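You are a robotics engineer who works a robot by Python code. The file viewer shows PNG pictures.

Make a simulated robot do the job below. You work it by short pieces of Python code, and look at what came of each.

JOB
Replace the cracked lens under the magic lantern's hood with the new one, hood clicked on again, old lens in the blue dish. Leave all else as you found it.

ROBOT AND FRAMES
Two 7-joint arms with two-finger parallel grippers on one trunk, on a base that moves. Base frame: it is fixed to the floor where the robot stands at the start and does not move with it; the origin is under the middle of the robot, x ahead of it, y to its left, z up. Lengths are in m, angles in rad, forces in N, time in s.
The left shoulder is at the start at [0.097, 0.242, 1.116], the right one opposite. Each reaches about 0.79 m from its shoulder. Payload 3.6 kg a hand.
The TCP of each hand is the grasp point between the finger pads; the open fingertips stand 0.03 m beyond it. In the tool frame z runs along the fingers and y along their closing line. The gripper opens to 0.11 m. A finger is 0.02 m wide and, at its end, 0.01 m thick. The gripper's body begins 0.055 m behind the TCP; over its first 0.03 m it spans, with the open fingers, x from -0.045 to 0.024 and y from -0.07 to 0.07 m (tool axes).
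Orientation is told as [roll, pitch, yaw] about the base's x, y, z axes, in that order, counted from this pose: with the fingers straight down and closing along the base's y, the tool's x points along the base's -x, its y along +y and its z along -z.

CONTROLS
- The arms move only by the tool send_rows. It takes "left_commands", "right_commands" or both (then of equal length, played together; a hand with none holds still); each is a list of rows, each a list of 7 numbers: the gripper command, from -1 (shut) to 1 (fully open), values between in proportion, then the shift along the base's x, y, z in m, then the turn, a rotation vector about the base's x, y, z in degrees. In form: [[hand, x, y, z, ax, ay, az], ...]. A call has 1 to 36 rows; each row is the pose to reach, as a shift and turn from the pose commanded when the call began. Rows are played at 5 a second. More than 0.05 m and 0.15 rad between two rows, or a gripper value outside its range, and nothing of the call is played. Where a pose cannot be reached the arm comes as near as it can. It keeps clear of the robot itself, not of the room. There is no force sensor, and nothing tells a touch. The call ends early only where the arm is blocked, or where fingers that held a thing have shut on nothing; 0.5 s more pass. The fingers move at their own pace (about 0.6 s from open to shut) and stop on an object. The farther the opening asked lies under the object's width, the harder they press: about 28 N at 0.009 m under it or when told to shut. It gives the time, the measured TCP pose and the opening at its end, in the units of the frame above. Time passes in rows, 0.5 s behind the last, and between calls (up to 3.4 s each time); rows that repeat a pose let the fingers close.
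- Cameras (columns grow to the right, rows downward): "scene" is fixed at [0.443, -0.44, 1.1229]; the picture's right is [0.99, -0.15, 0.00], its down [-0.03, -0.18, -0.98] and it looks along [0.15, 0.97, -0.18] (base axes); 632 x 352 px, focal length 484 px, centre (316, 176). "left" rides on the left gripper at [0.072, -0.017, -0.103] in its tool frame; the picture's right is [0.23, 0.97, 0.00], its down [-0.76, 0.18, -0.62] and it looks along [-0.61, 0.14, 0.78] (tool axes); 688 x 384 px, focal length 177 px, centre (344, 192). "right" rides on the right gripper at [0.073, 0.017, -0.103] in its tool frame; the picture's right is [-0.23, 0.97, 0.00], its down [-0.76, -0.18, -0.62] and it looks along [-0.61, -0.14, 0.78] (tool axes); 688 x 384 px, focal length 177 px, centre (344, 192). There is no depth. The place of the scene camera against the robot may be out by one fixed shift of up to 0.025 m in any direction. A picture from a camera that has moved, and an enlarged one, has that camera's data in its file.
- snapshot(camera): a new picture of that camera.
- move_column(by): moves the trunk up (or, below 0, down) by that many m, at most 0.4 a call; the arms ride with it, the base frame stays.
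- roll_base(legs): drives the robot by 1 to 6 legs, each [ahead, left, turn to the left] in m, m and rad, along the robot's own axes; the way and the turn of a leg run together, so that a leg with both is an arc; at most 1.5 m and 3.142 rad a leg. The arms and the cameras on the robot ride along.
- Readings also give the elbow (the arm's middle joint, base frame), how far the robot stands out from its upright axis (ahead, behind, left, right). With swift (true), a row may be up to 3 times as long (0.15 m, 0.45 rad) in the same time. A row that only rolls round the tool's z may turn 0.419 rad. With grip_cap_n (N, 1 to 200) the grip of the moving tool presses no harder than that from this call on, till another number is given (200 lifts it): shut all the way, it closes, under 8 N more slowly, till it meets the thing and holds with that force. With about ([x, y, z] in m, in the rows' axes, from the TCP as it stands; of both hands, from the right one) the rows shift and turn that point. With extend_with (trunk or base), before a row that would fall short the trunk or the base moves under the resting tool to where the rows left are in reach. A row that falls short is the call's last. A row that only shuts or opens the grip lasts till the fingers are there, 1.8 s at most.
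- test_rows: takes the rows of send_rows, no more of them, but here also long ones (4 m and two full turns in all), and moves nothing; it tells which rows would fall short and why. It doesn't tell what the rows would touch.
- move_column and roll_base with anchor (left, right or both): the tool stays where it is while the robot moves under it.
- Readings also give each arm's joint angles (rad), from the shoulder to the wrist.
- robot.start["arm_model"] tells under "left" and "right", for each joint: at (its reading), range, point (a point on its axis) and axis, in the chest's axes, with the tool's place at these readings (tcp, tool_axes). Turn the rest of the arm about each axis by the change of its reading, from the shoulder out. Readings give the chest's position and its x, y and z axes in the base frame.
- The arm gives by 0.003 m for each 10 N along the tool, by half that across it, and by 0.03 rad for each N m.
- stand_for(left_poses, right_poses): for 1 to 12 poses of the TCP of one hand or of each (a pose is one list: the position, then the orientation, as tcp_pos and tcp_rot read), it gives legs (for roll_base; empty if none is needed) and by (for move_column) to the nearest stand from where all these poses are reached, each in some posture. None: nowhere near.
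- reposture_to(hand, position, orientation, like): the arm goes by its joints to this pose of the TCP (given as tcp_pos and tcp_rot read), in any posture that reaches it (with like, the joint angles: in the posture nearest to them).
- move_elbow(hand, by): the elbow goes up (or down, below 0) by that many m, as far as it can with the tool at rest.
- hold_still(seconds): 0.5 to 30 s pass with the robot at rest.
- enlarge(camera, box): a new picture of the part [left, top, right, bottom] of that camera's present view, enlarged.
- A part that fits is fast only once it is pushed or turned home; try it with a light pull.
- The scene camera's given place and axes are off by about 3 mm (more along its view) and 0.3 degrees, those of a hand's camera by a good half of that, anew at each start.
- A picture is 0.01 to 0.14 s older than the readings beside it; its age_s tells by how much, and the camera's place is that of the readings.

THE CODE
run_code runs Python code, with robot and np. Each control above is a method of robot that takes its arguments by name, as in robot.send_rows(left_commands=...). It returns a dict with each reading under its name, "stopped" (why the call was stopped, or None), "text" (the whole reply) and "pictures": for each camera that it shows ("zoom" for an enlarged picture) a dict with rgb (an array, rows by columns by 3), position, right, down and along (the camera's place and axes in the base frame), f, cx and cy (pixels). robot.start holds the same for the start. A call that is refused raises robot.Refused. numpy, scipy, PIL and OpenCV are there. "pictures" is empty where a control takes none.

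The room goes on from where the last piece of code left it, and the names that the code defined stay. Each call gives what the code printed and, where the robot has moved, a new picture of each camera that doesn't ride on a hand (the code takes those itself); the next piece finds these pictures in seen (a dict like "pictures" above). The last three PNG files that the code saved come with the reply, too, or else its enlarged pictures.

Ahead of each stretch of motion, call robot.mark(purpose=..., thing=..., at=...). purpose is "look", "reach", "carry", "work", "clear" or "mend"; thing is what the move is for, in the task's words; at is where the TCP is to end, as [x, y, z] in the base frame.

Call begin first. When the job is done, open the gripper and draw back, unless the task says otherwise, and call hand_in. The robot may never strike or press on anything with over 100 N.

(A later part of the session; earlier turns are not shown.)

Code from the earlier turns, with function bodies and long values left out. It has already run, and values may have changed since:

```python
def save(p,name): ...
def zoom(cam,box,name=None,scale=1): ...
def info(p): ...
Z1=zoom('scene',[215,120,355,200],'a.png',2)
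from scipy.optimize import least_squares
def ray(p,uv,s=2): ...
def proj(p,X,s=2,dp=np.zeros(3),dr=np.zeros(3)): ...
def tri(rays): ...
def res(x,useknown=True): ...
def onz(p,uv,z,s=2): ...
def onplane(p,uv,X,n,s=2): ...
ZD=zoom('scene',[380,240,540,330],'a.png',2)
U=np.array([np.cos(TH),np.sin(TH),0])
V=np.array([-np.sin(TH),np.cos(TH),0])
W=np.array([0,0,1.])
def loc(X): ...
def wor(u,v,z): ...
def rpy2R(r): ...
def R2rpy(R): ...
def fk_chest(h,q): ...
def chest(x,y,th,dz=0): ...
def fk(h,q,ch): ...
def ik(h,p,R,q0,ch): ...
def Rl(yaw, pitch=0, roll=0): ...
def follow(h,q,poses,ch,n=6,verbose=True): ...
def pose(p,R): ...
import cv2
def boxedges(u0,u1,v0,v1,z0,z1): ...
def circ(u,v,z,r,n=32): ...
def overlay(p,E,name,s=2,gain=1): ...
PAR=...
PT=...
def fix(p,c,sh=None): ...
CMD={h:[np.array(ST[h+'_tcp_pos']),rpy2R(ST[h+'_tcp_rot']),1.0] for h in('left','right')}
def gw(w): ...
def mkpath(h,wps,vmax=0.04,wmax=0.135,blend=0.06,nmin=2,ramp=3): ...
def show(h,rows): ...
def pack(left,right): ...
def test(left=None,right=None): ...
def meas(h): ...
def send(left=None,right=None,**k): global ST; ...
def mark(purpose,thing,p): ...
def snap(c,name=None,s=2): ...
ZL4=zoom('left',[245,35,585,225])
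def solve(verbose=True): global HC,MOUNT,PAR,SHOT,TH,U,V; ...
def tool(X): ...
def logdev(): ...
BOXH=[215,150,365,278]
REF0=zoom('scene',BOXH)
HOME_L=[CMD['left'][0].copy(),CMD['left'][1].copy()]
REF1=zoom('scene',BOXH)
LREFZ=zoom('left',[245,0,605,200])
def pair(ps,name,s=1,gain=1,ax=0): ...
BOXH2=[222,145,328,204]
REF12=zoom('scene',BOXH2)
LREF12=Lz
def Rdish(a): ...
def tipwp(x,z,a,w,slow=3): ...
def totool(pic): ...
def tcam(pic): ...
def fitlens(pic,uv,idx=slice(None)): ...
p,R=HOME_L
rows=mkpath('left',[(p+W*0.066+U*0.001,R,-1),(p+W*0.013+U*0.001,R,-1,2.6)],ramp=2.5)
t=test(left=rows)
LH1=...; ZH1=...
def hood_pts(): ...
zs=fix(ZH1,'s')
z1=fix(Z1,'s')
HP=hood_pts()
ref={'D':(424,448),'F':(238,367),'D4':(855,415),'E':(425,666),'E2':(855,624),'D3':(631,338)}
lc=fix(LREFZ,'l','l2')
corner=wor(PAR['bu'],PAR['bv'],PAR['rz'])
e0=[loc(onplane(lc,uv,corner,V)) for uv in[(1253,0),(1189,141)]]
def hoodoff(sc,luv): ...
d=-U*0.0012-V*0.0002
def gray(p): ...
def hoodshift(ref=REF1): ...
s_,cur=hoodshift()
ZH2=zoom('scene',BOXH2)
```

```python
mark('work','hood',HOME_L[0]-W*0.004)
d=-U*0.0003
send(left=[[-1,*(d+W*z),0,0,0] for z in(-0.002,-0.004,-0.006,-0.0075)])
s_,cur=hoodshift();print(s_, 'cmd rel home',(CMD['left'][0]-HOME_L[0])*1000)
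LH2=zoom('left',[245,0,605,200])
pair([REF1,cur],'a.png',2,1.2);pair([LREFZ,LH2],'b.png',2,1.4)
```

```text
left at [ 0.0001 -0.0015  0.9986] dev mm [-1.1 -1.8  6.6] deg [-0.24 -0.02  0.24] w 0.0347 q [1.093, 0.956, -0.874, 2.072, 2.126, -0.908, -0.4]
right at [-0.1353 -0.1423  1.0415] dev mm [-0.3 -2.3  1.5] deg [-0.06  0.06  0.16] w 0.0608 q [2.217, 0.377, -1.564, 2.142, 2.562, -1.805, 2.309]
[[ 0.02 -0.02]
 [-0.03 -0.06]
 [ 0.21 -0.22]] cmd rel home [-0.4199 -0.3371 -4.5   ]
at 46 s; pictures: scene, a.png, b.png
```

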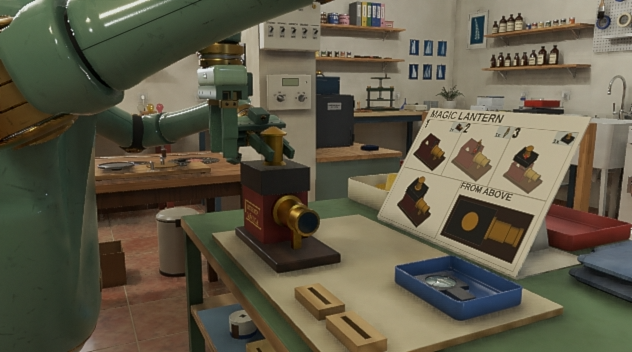

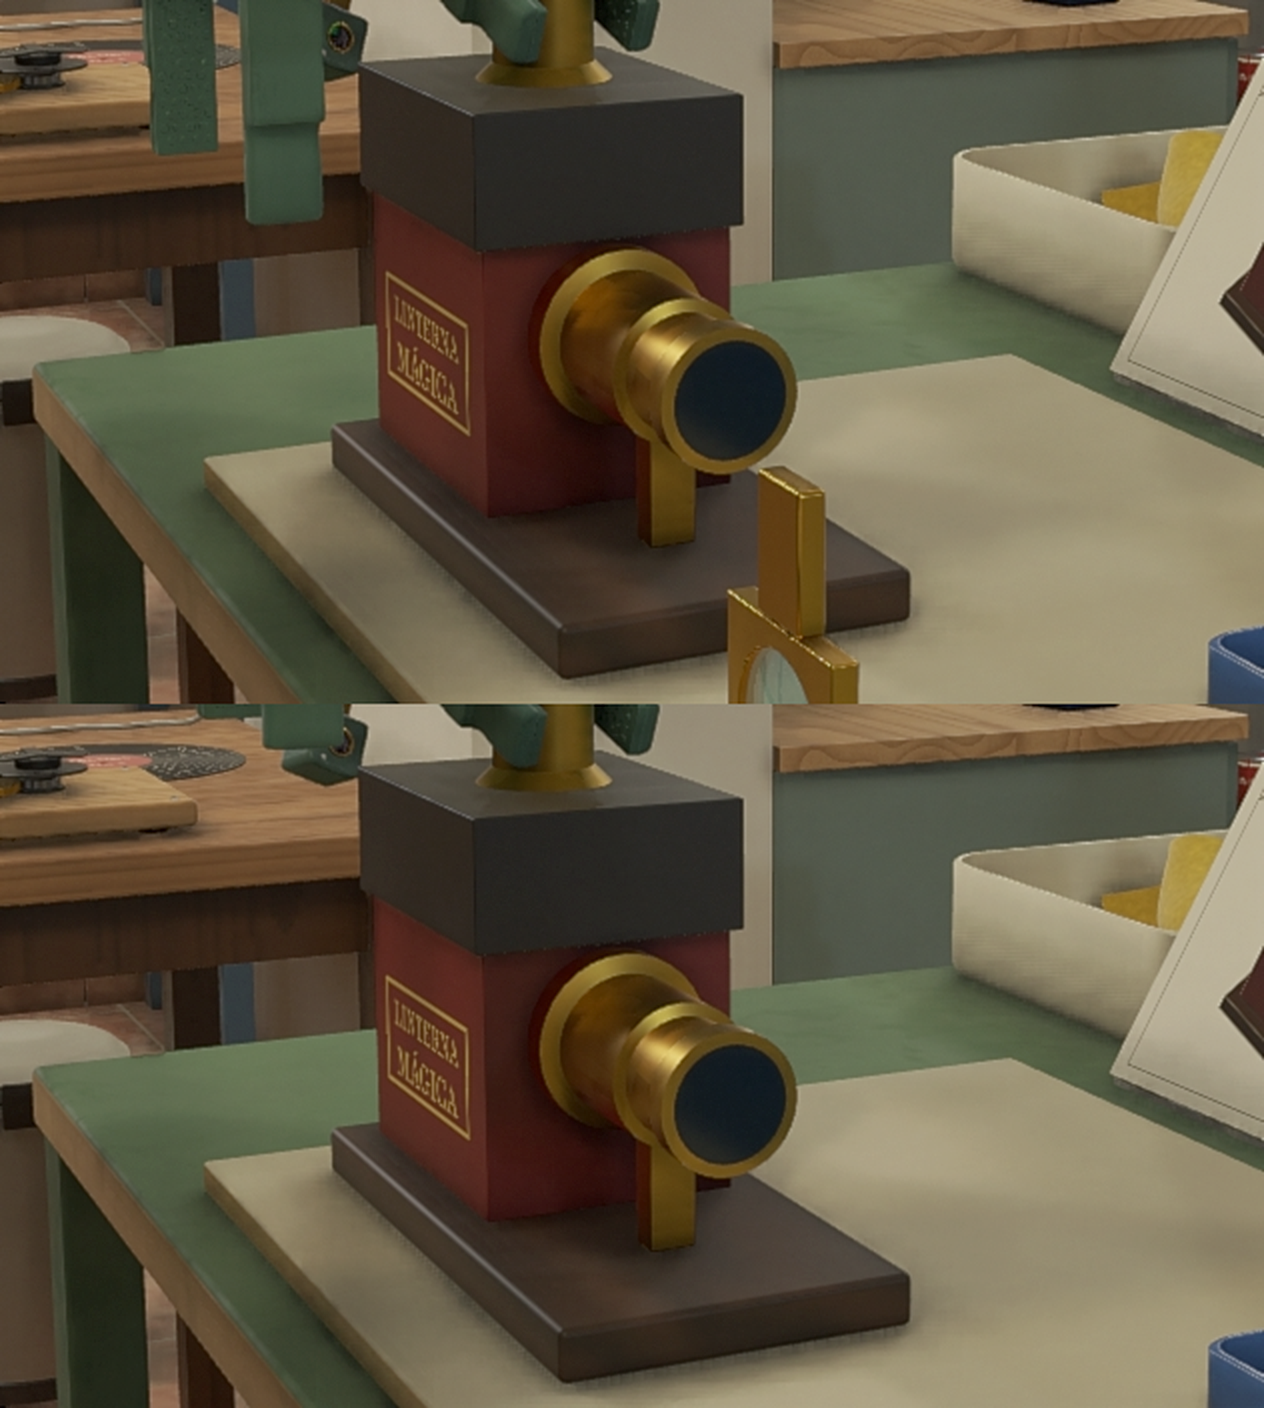

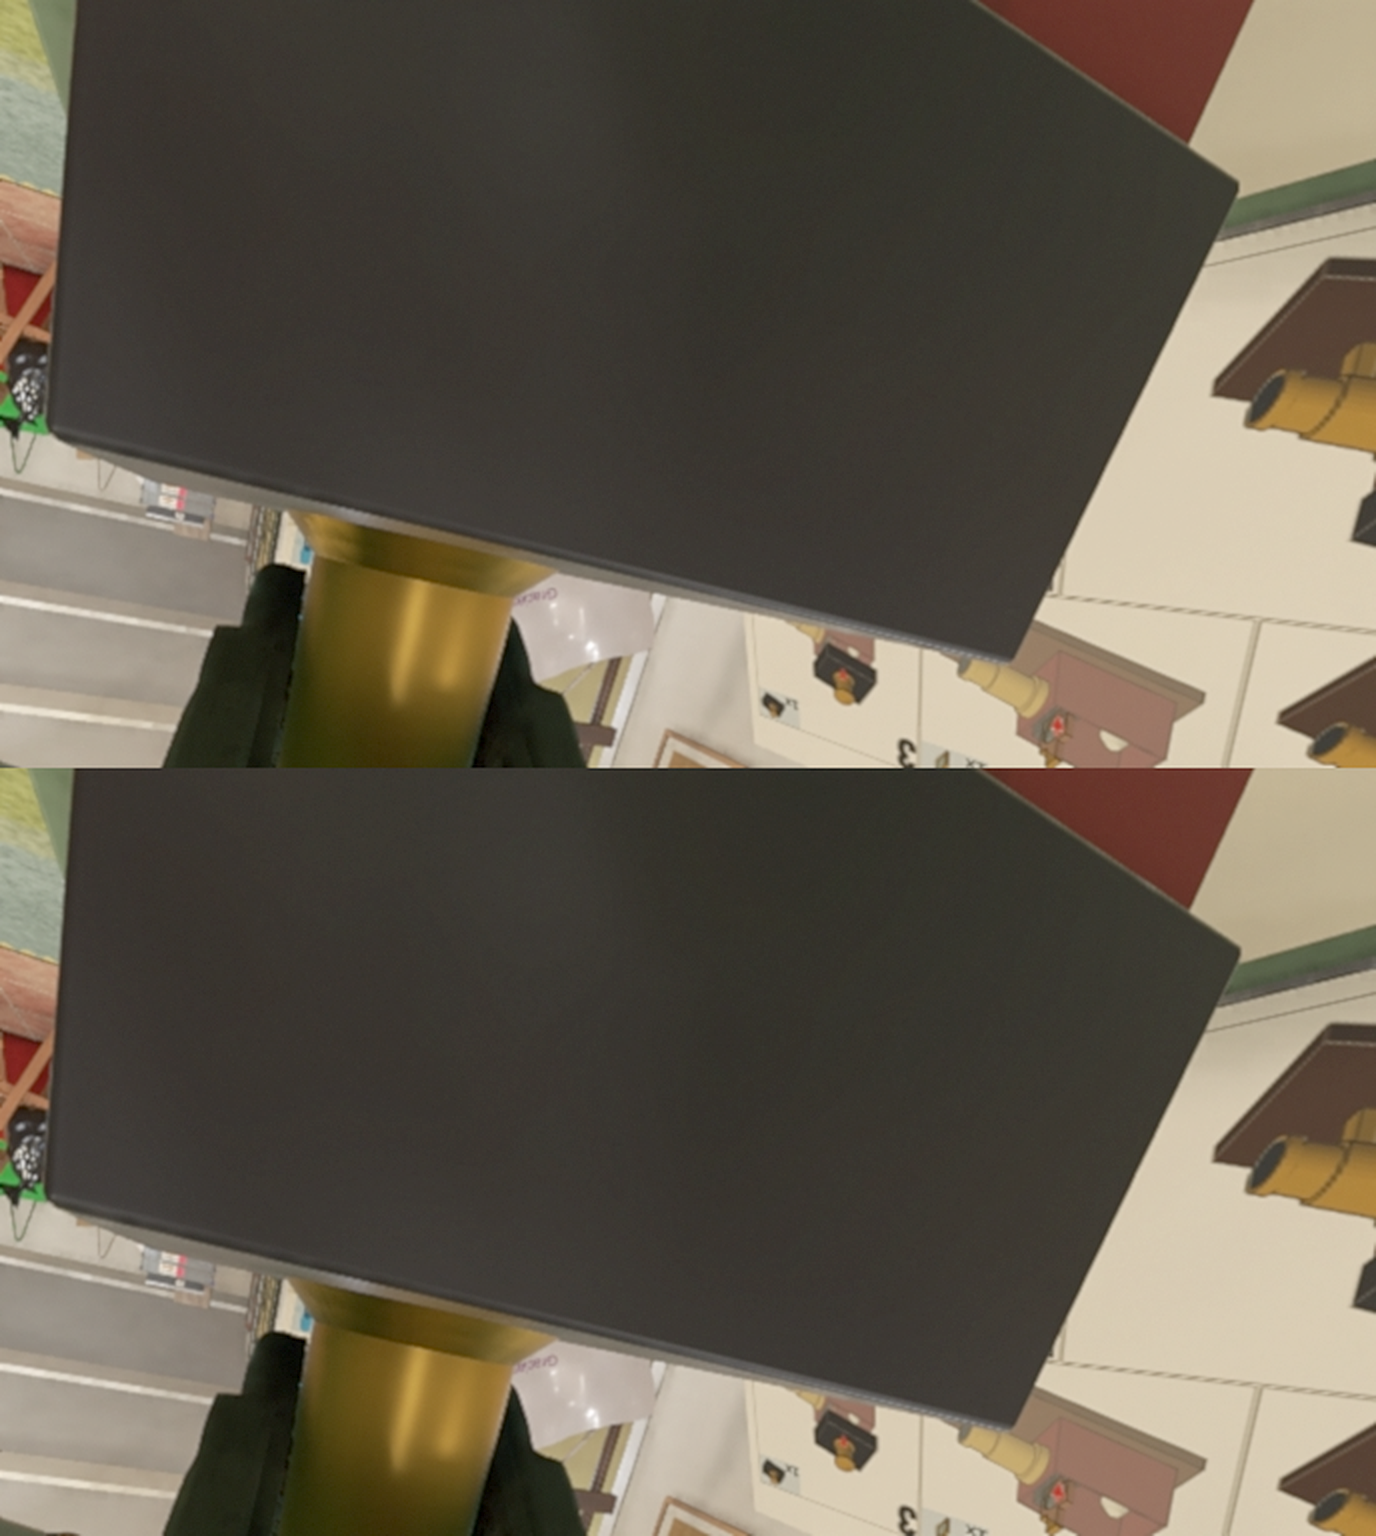

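```python
mark('work','hood',HOME_L[0]+W*0.0012)
send(left=[[-1,0,0,z,0,0,0] for z in(0.003,0.0048,0.0057)])
s_,cur=hoodshift();print(s_, 'cmd rel home',(CMD['left'][0]-HOME_L[0])*1000)
LH3=zoom('left',[245,0,605,200])
def lshift(a,b,box):
    x0,y0,x1,y1=box;M=np.array([[1,0,x0],[0,1,y0]],np.float32)
    _,M=cv2.findTransformECC(gray(a)[y0:y1,x0:x1],gray(b),M,cv2.MOTION_TRANSLATION,(3,200,1e-6),None,5);return np.round(M[:,2]-[x0,y0],2)
for nm,b in(('pressed',LH2),('pulled',LH3)):
    print(nm,'card',lshift(LREFZ,b,(605,125,680,225)),'far',lshift(LREFZ,b,(10,245,110,310)),'hood',lshift(LREFZ,b,(150,250,280,298)),'cam z',b['position'][2]-LREFZ['position'][2])
```

```text
left at [ 0.0001 -0.0015  0.9986] dev mm [-1.1 -1.8  0.9] deg [-0.24 -0.02  0.24] w 0.0347 q [1.094, 0.956, -0.874, 2.075, 2.124, -0.906, -0.396]
right at [-0.1348 -0.1422  1.0413] dev mm [ 0.2 -2.2  1.3] deg [-0.06  0.06  0.16] w 0.0608 q [2.217, 0.377, -1.564, 2.142, 2.564, -1.805, 2.311]
[[ 0.01 -0.01]
 [ 0.02 -0.05]
 [ 0.2  -0.21]] cmd rel home [-0.4199 -0.3371  1.2   ]
pressed card [ 0.75 -1.15] far [ 0.   -0.33] hood [-0.43 -0.31] cam z 0.00040000000000006697
pulled card [ 0.9  -1.31] far [ 0.04 -0.46] hood [-0.46 -0.21] cam z 0.00040000000000006697
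at 47 s; pictures: scene, 132_zoom.png, 133_zoom.png
```

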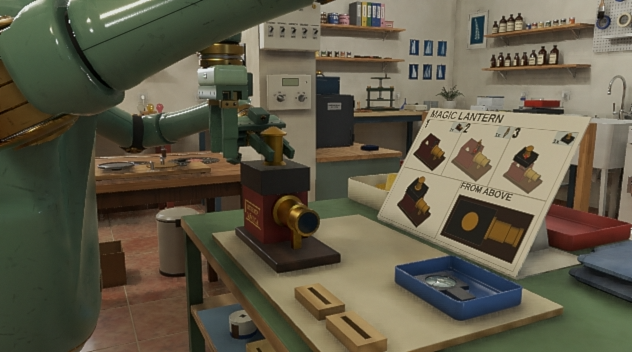

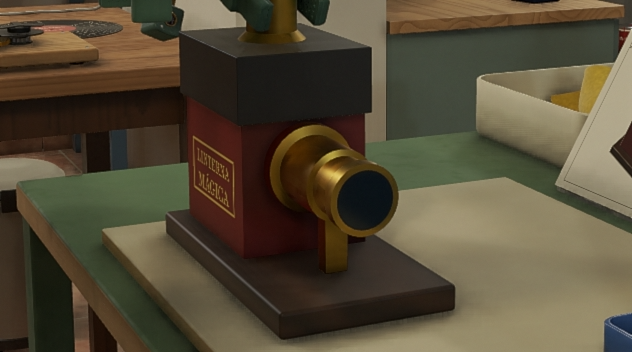

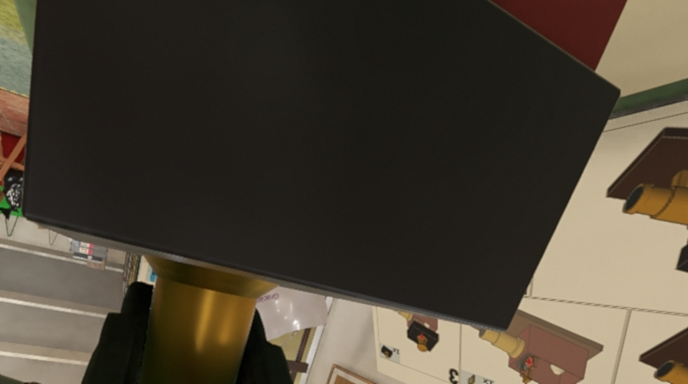

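```python
send(left=[[-1,0,0,0.0007,0,0,0]])
s_,cur=hoodshift();print(s_, 'cmd rel home',(CMD['left'][0]-HOME_L[0])*1000)
b=zoom('left',[245,0,605,200])
print('card',lshift(LREFZ,b,(605,125,680,225)),'far',lshift(LREFZ,b,(10,245,110,310)),'hood',lshift(LREFZ,b,(150,250,280,298)))
```

```text
left at [ 0.0001 -0.0015  0.9986] dev mm [-1.1 -1.8  0.2] deg [-0.01  0.02  0.24] w 0.0347 q [1.094, 0.956, -0.874, 2.075, 2.124, -0.908, -0.394]
right at [-0.1347 -0.1422  1.0414] dev mm [ 0.3 -2.2  1.4] deg [-0.06  0.06  0.16] w 0.0608 q [2.218, 0.377, -1.564, 2.142, 2.564, -1.805, 2.311]
[[ 0.02 -0.01]
 [-0.01 -0.04]
 [ 0.18 -0.21]] cmd rel home [-0.4199 -0.3371  1.9   ]
card [ 0.55 -1.12] far [-0.05 -0.29] hood [-0.45 -0.33]
at 47 s; pictures: scene, 136_zoom.png, 137_zoom.png
```

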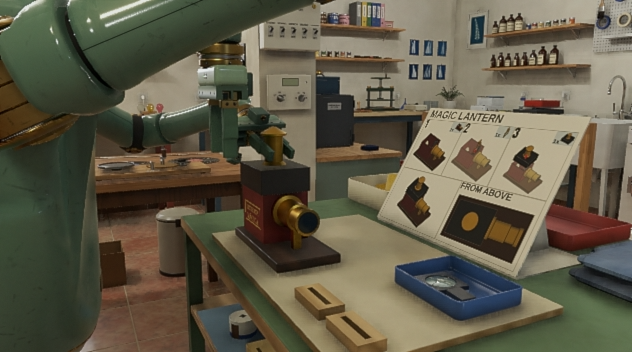

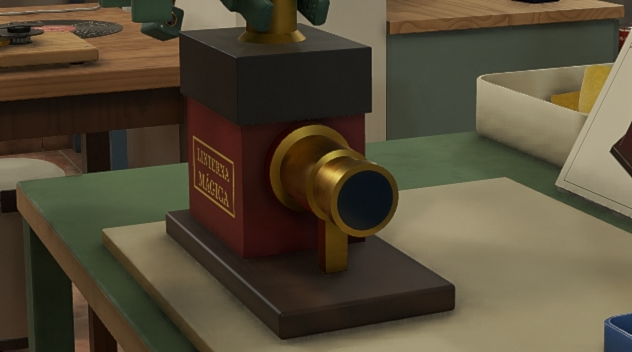

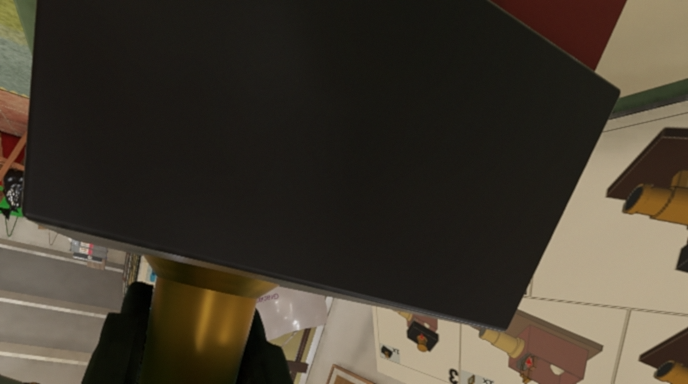

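```python
p0,R,_=CMD['left'];PB=p0-R[:,2]*0.16
rows=mkpath('left',[(PB,R,1.0,1.3)],ramp=2);rows[:,0]=1.0
rows=np.vstack([[-1,0,0,-0.002,0,0,0],[1.0,0,0,-0.002,0,0,0],rows])
t=test(left=rows);print(t)
if t.startswith('every'):
    mark('clear','hood',PB)
    send(left=rows)
    s_,cur=hoodshift(REF0);print(s_)
    ZE=zoom('scene',[215,120,355,200]);pair([Z1,ZE],'a.png',2)
    ZD2=zoom('scene',[380,240,540,330]);pair([ZD,ZD2],'b.png',2)
    pair([robot.start['pictures']['scene'],snap('scene')],'c.png',2)
```

```text
every row is in reach
left at [-0.0254  0.1452  1.0613] dev mm [-0.7 -1.1  3. ] deg [-0.01  0.02  0.24] w 0.11 q [0.983, 1.381, -0.621, 2.011, 2.786, -1.175, -0.717]
right at [-0.1352 -0.1423  1.0414] dev mm [-0.2 -2.3  1.4] deg [-0.    0.06 -0.02] w 0.0608 q [2.218, 0.377, -1.562, 2.142, 2.566, -1.806, 2.311]
[[-0.22  0.87]
 [10.53 12.94]
 [ 0.22 -0.25]]
at 50 s; pictures: scene, a.png, b.png, c.png
```

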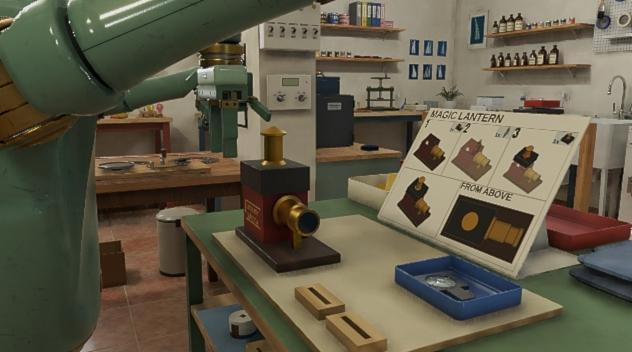

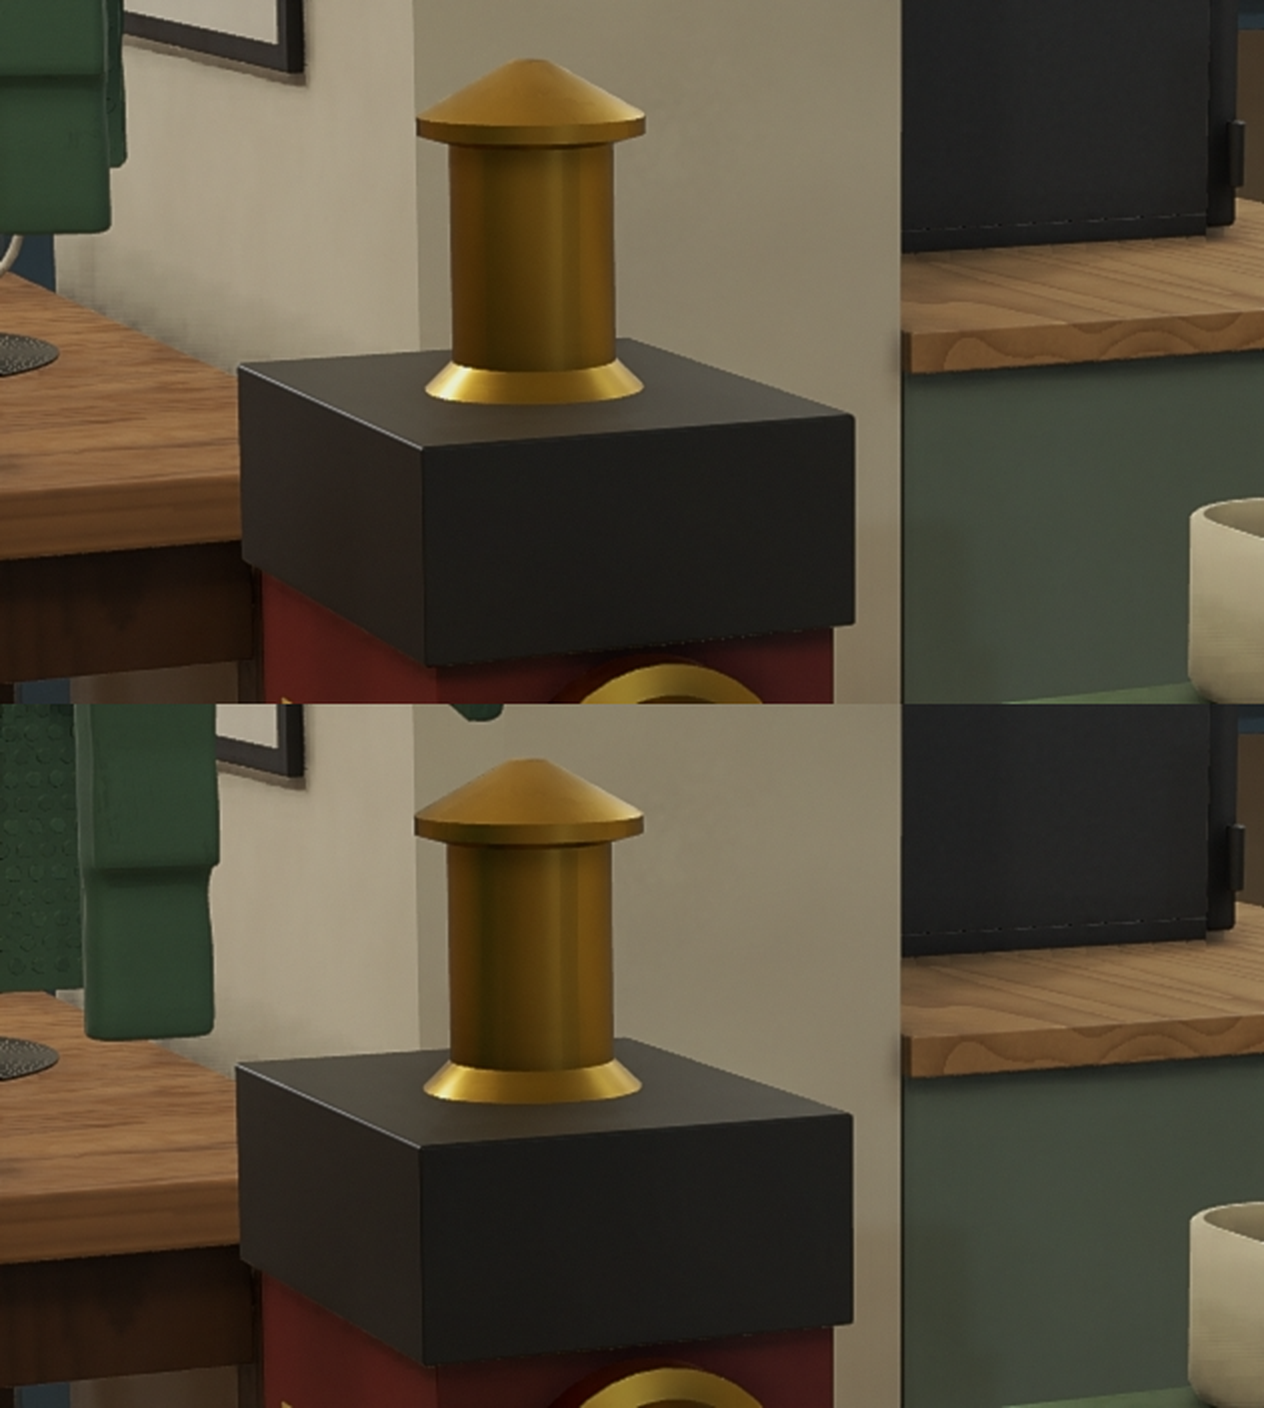

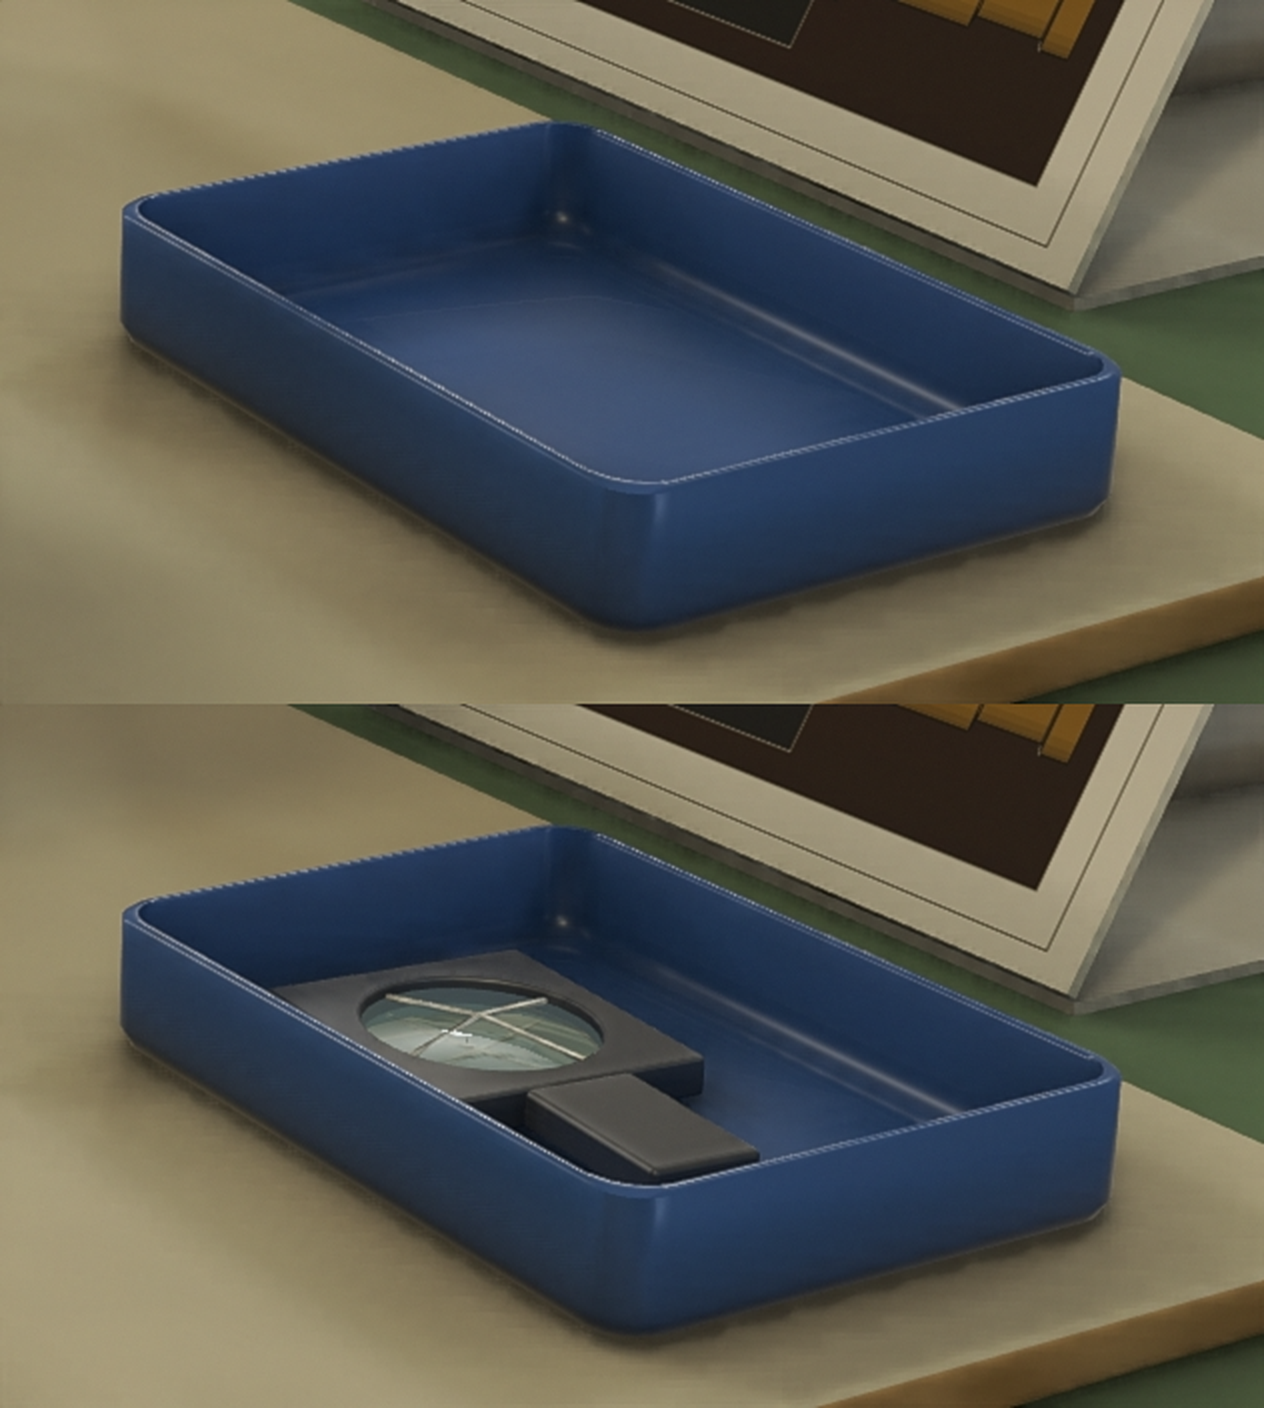

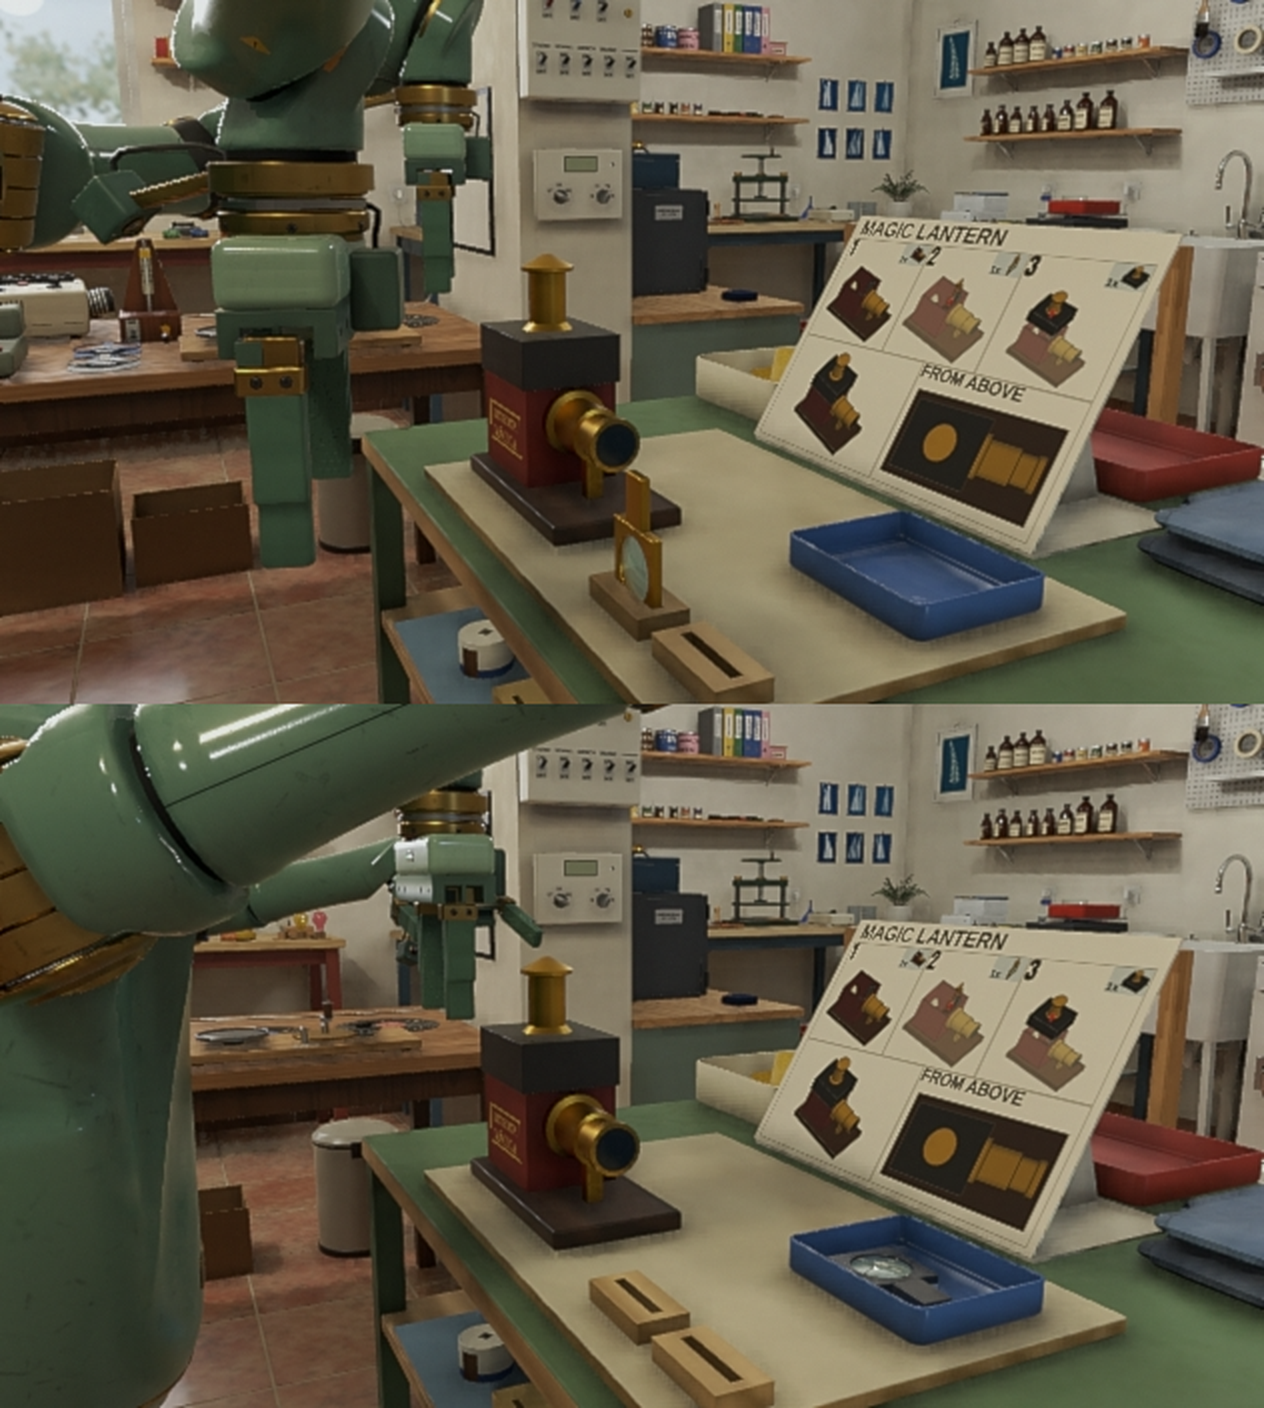

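```python
cur=zoom('scene',BOXH)
def sh(a,b):
    out=[]
    for box in[(345,38,384,64),(352,100,384,124),(222,108,262,136),(185,128,240,222)]:
        out.append(lshift(a,b,box)*[1,-1]*0.9/a['f']*1000)
    return np.round(out,2).tolist()
print('before grip -> gripped',sh(REF0,REF1))
print('gripped -> now',sh(REF1,cur))
print('before grip -> now',sh(REF0,cur))
print('first -> now',[ (lshift(Z1,ZE,b)*[1,-1]*0.92/Z1['f']*1000).round(2) for b in[(215,20,330,90),(390,190,440,225),(400,295,440,325),(195,315,240,345),(290,330,385,350)]])
import os
print(sorted(os.listdir('.'),key=lambda s:(len(s),s))[-40:])
crop=lambda p:{'rgb':p['rgb'][20:150,170:390]}
overlay({'rgb':np.concatenate([crop(x)['rgb'] for x in(REF0,REF1,cur)],1)},[],'a.png',3,1.3)
```

```text
before grip -> gripped [[0.02, -0.14], [-0.01, -0.02], [0.03, 0.01], [-0.0, 0.0]]
gripped -> now [[-0.24, 0.9], [-0.16, 0.95], [1.37, -0.43], [-0.01, -0.01]]
before grip -> now [[-0.22, 0.77], [-0.19, 0.93], [1.53, -0.38], [-0.02, -0.01]]
first -> now [array([-0.43,  1.11]), array([-0.44,  1.06]), array([-0.22,  1.02]), array([-0.3 ,  0.89]), array([0.02, 0.03])]
['.new', 'pics', '.link', '.mark', 'a.png', 'b.png', 'c.png', '.shown', 'now.json', 'printed.txt']
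at 50 s; pictures: a.png
```

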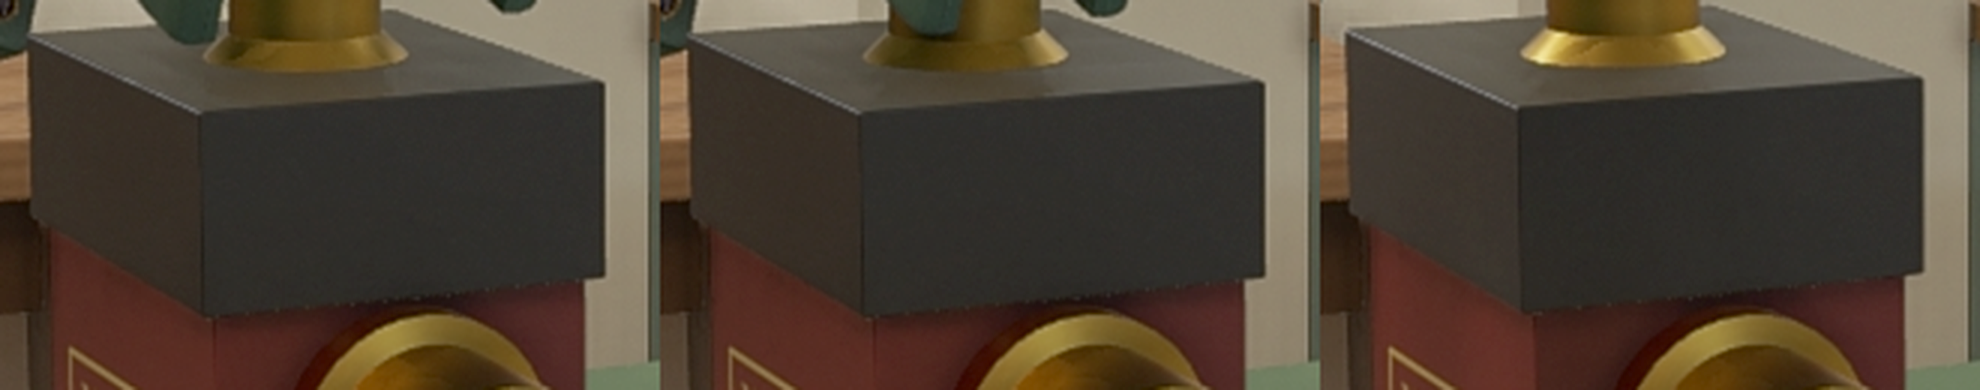

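```python
pg=HOME_L[0]+np.array([-0.0004,-0.0003,0.001]);R=HOME_L[1]
rows=mkpath('left',[(pg,R,gw(0.06),1.4)],ramp=3)
t=test(left=rows);print(t)
mark('mend','hood',pg)
send(left=rows)
def hs():
    cur=zoom('scene',BOXH);out=[]
    for (x0,y0,x1,y1) in[(345,38,384,64),(352,100,384,124)]:
        a=gray(REF1)[y0:y1,x0:x1];b=gray(cur)
        m=cv2.matchTemplate(b[max(0,y0-25):y1+6,x0-8:x1+8],a,cv2.TM_CCOEFF_NORMED);j,i=np.unravel_index(m.argmax(),m.shape)
        M=np.array([[1,0,x0-8+i],[0,1,max(0,y0-25)+j]],np.float32)
        try: _,M=cv2.findTransformECC(a,b,M,cv2.MOTION_TRANSLATION,(3,100,1e-5),None,3)
        except cv2.error: pass
        out.append(np.array([M[0,2]-x0,-(M[1,2]-y0)])*0.92/cur['f']*1000)
    return np.round(out,2)
send(left=[[-1,0,0,0,0,0,0]])
print('hood right/up mm',hs())
LG=zoom('left',[245,0,605,200]);pair([LREFZ,LG],'a.png',2,1.4)
print('card',lshift(LREFZ,LG,(605,125,680,225)),'far',lshift(LREFZ,LG,(10,245,110,310)),'hood',lshift(LREFZ,LG,(150,250,280,298)),'corner',lshift(LREFZ,LG,(590,75,630,110)))
```

```text
every row is in reach
left at [-0.0017 -0.0007  0.9997] dev mm [-3.  -0.9  2.2] deg [-0.15 -0.2  -0.19] w 0.061 q [1.101, 0.96, -0.887, 2.073, 2.135, -0.899, -0.412]
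right at [-0.1351 -0.1423  1.0413] dev mm [-0.1 -2.3  1.3] deg [-0.    0.11  0.16] w 0.0608 q [2.215, 0.375, -1.564, 2.143, 2.562, -1.805, 2.309]
left at [-0.0014 -0.0004  1.0001] dev mm [-2.7 -0.7  2.6] deg [-0.15 -0.18 -0.19] w 0.0347 q [1.103, 0.96, -0.885, 2.072, 2.135, -0.902, -0.41]
right at [-0.1352 -0.1423  1.0414] dev mm [-0.2 -2.3  1.4] deg [-0.    0.11  0.16] w 0.0608 q [2.215, 0.377, -1.564, 2.143, 2.562, -1.805, 2.309]
hood right/up mm [[-0.4   0.94]
 [-0.18  0.89]]
card [ 6.81 -5.01] far [ 2.   -0.13] hood [-0.44 -0.08] corner [ 2.1  -3.86]
at 53 s; pictures: scene, a.png
```

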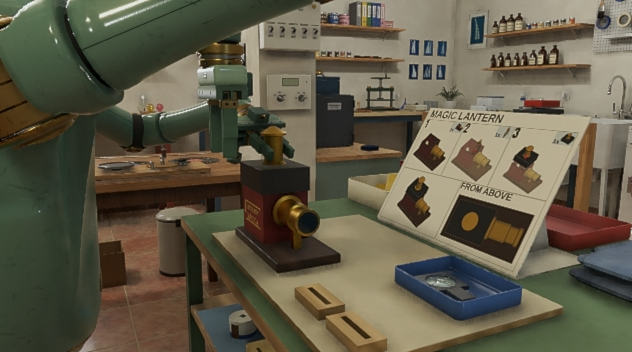

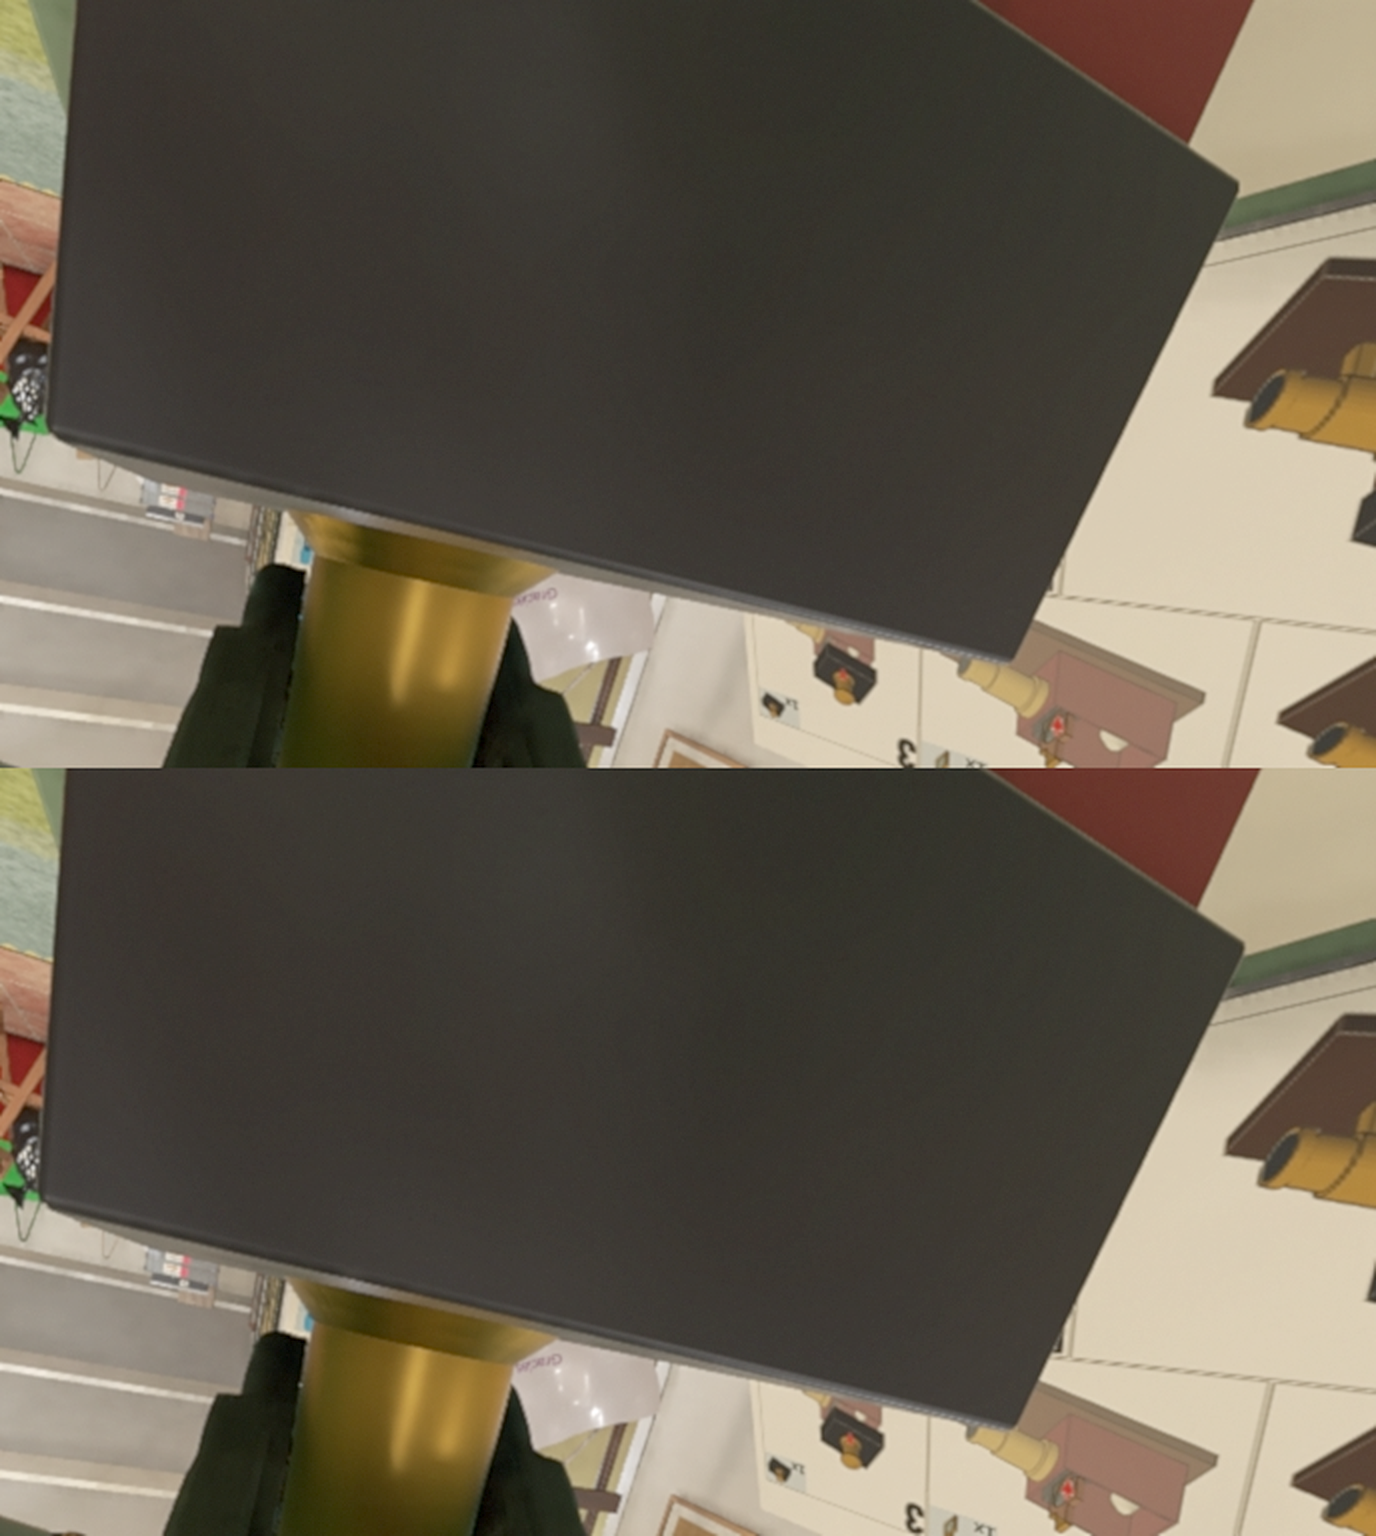

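```python
PG2=CMD['left'][0].copy()
mark('mend','hood',PG2+W*0.011)
send(left=[[-1,0,0,z,0,0,0] for z in(0.002,0.007,0.016,0.028,0.037,0.039,0.033,0.023,0.015,0.011)])
print('hood right/up mm',hs())
ZH3=zoom('scene',BOXH2);LH4=zoom('left',[245,0,605,200])
pair([ZH1,ZH3],'a.png',2,1.3);pair([LH1,LH4],'b.png',2,1.4)
```

```text
left at [ 0.0007 -0.0007  1.0106] dev mm [-0.6 -0.9  2.1] deg [-0.21 -0.19 -0.19] w 0.0347 q [1.122, 0.962, -0.873, 2.077, 2.149, -0.92, -0.382]
right at [-0.135  -0.1422  1.0414] dev mm [ 0.  -2.2  1.4] deg [-0.    0.11  0.16] w 0.0608 q [2.215, 0.377, -1.564, 2.143, 2.562, -1.805, 2.309]
hood right/up mm [[-0.6  13.06]
 [-0.65 12.98]]
at 55 s; pictures: scene, a.png, b.png
```

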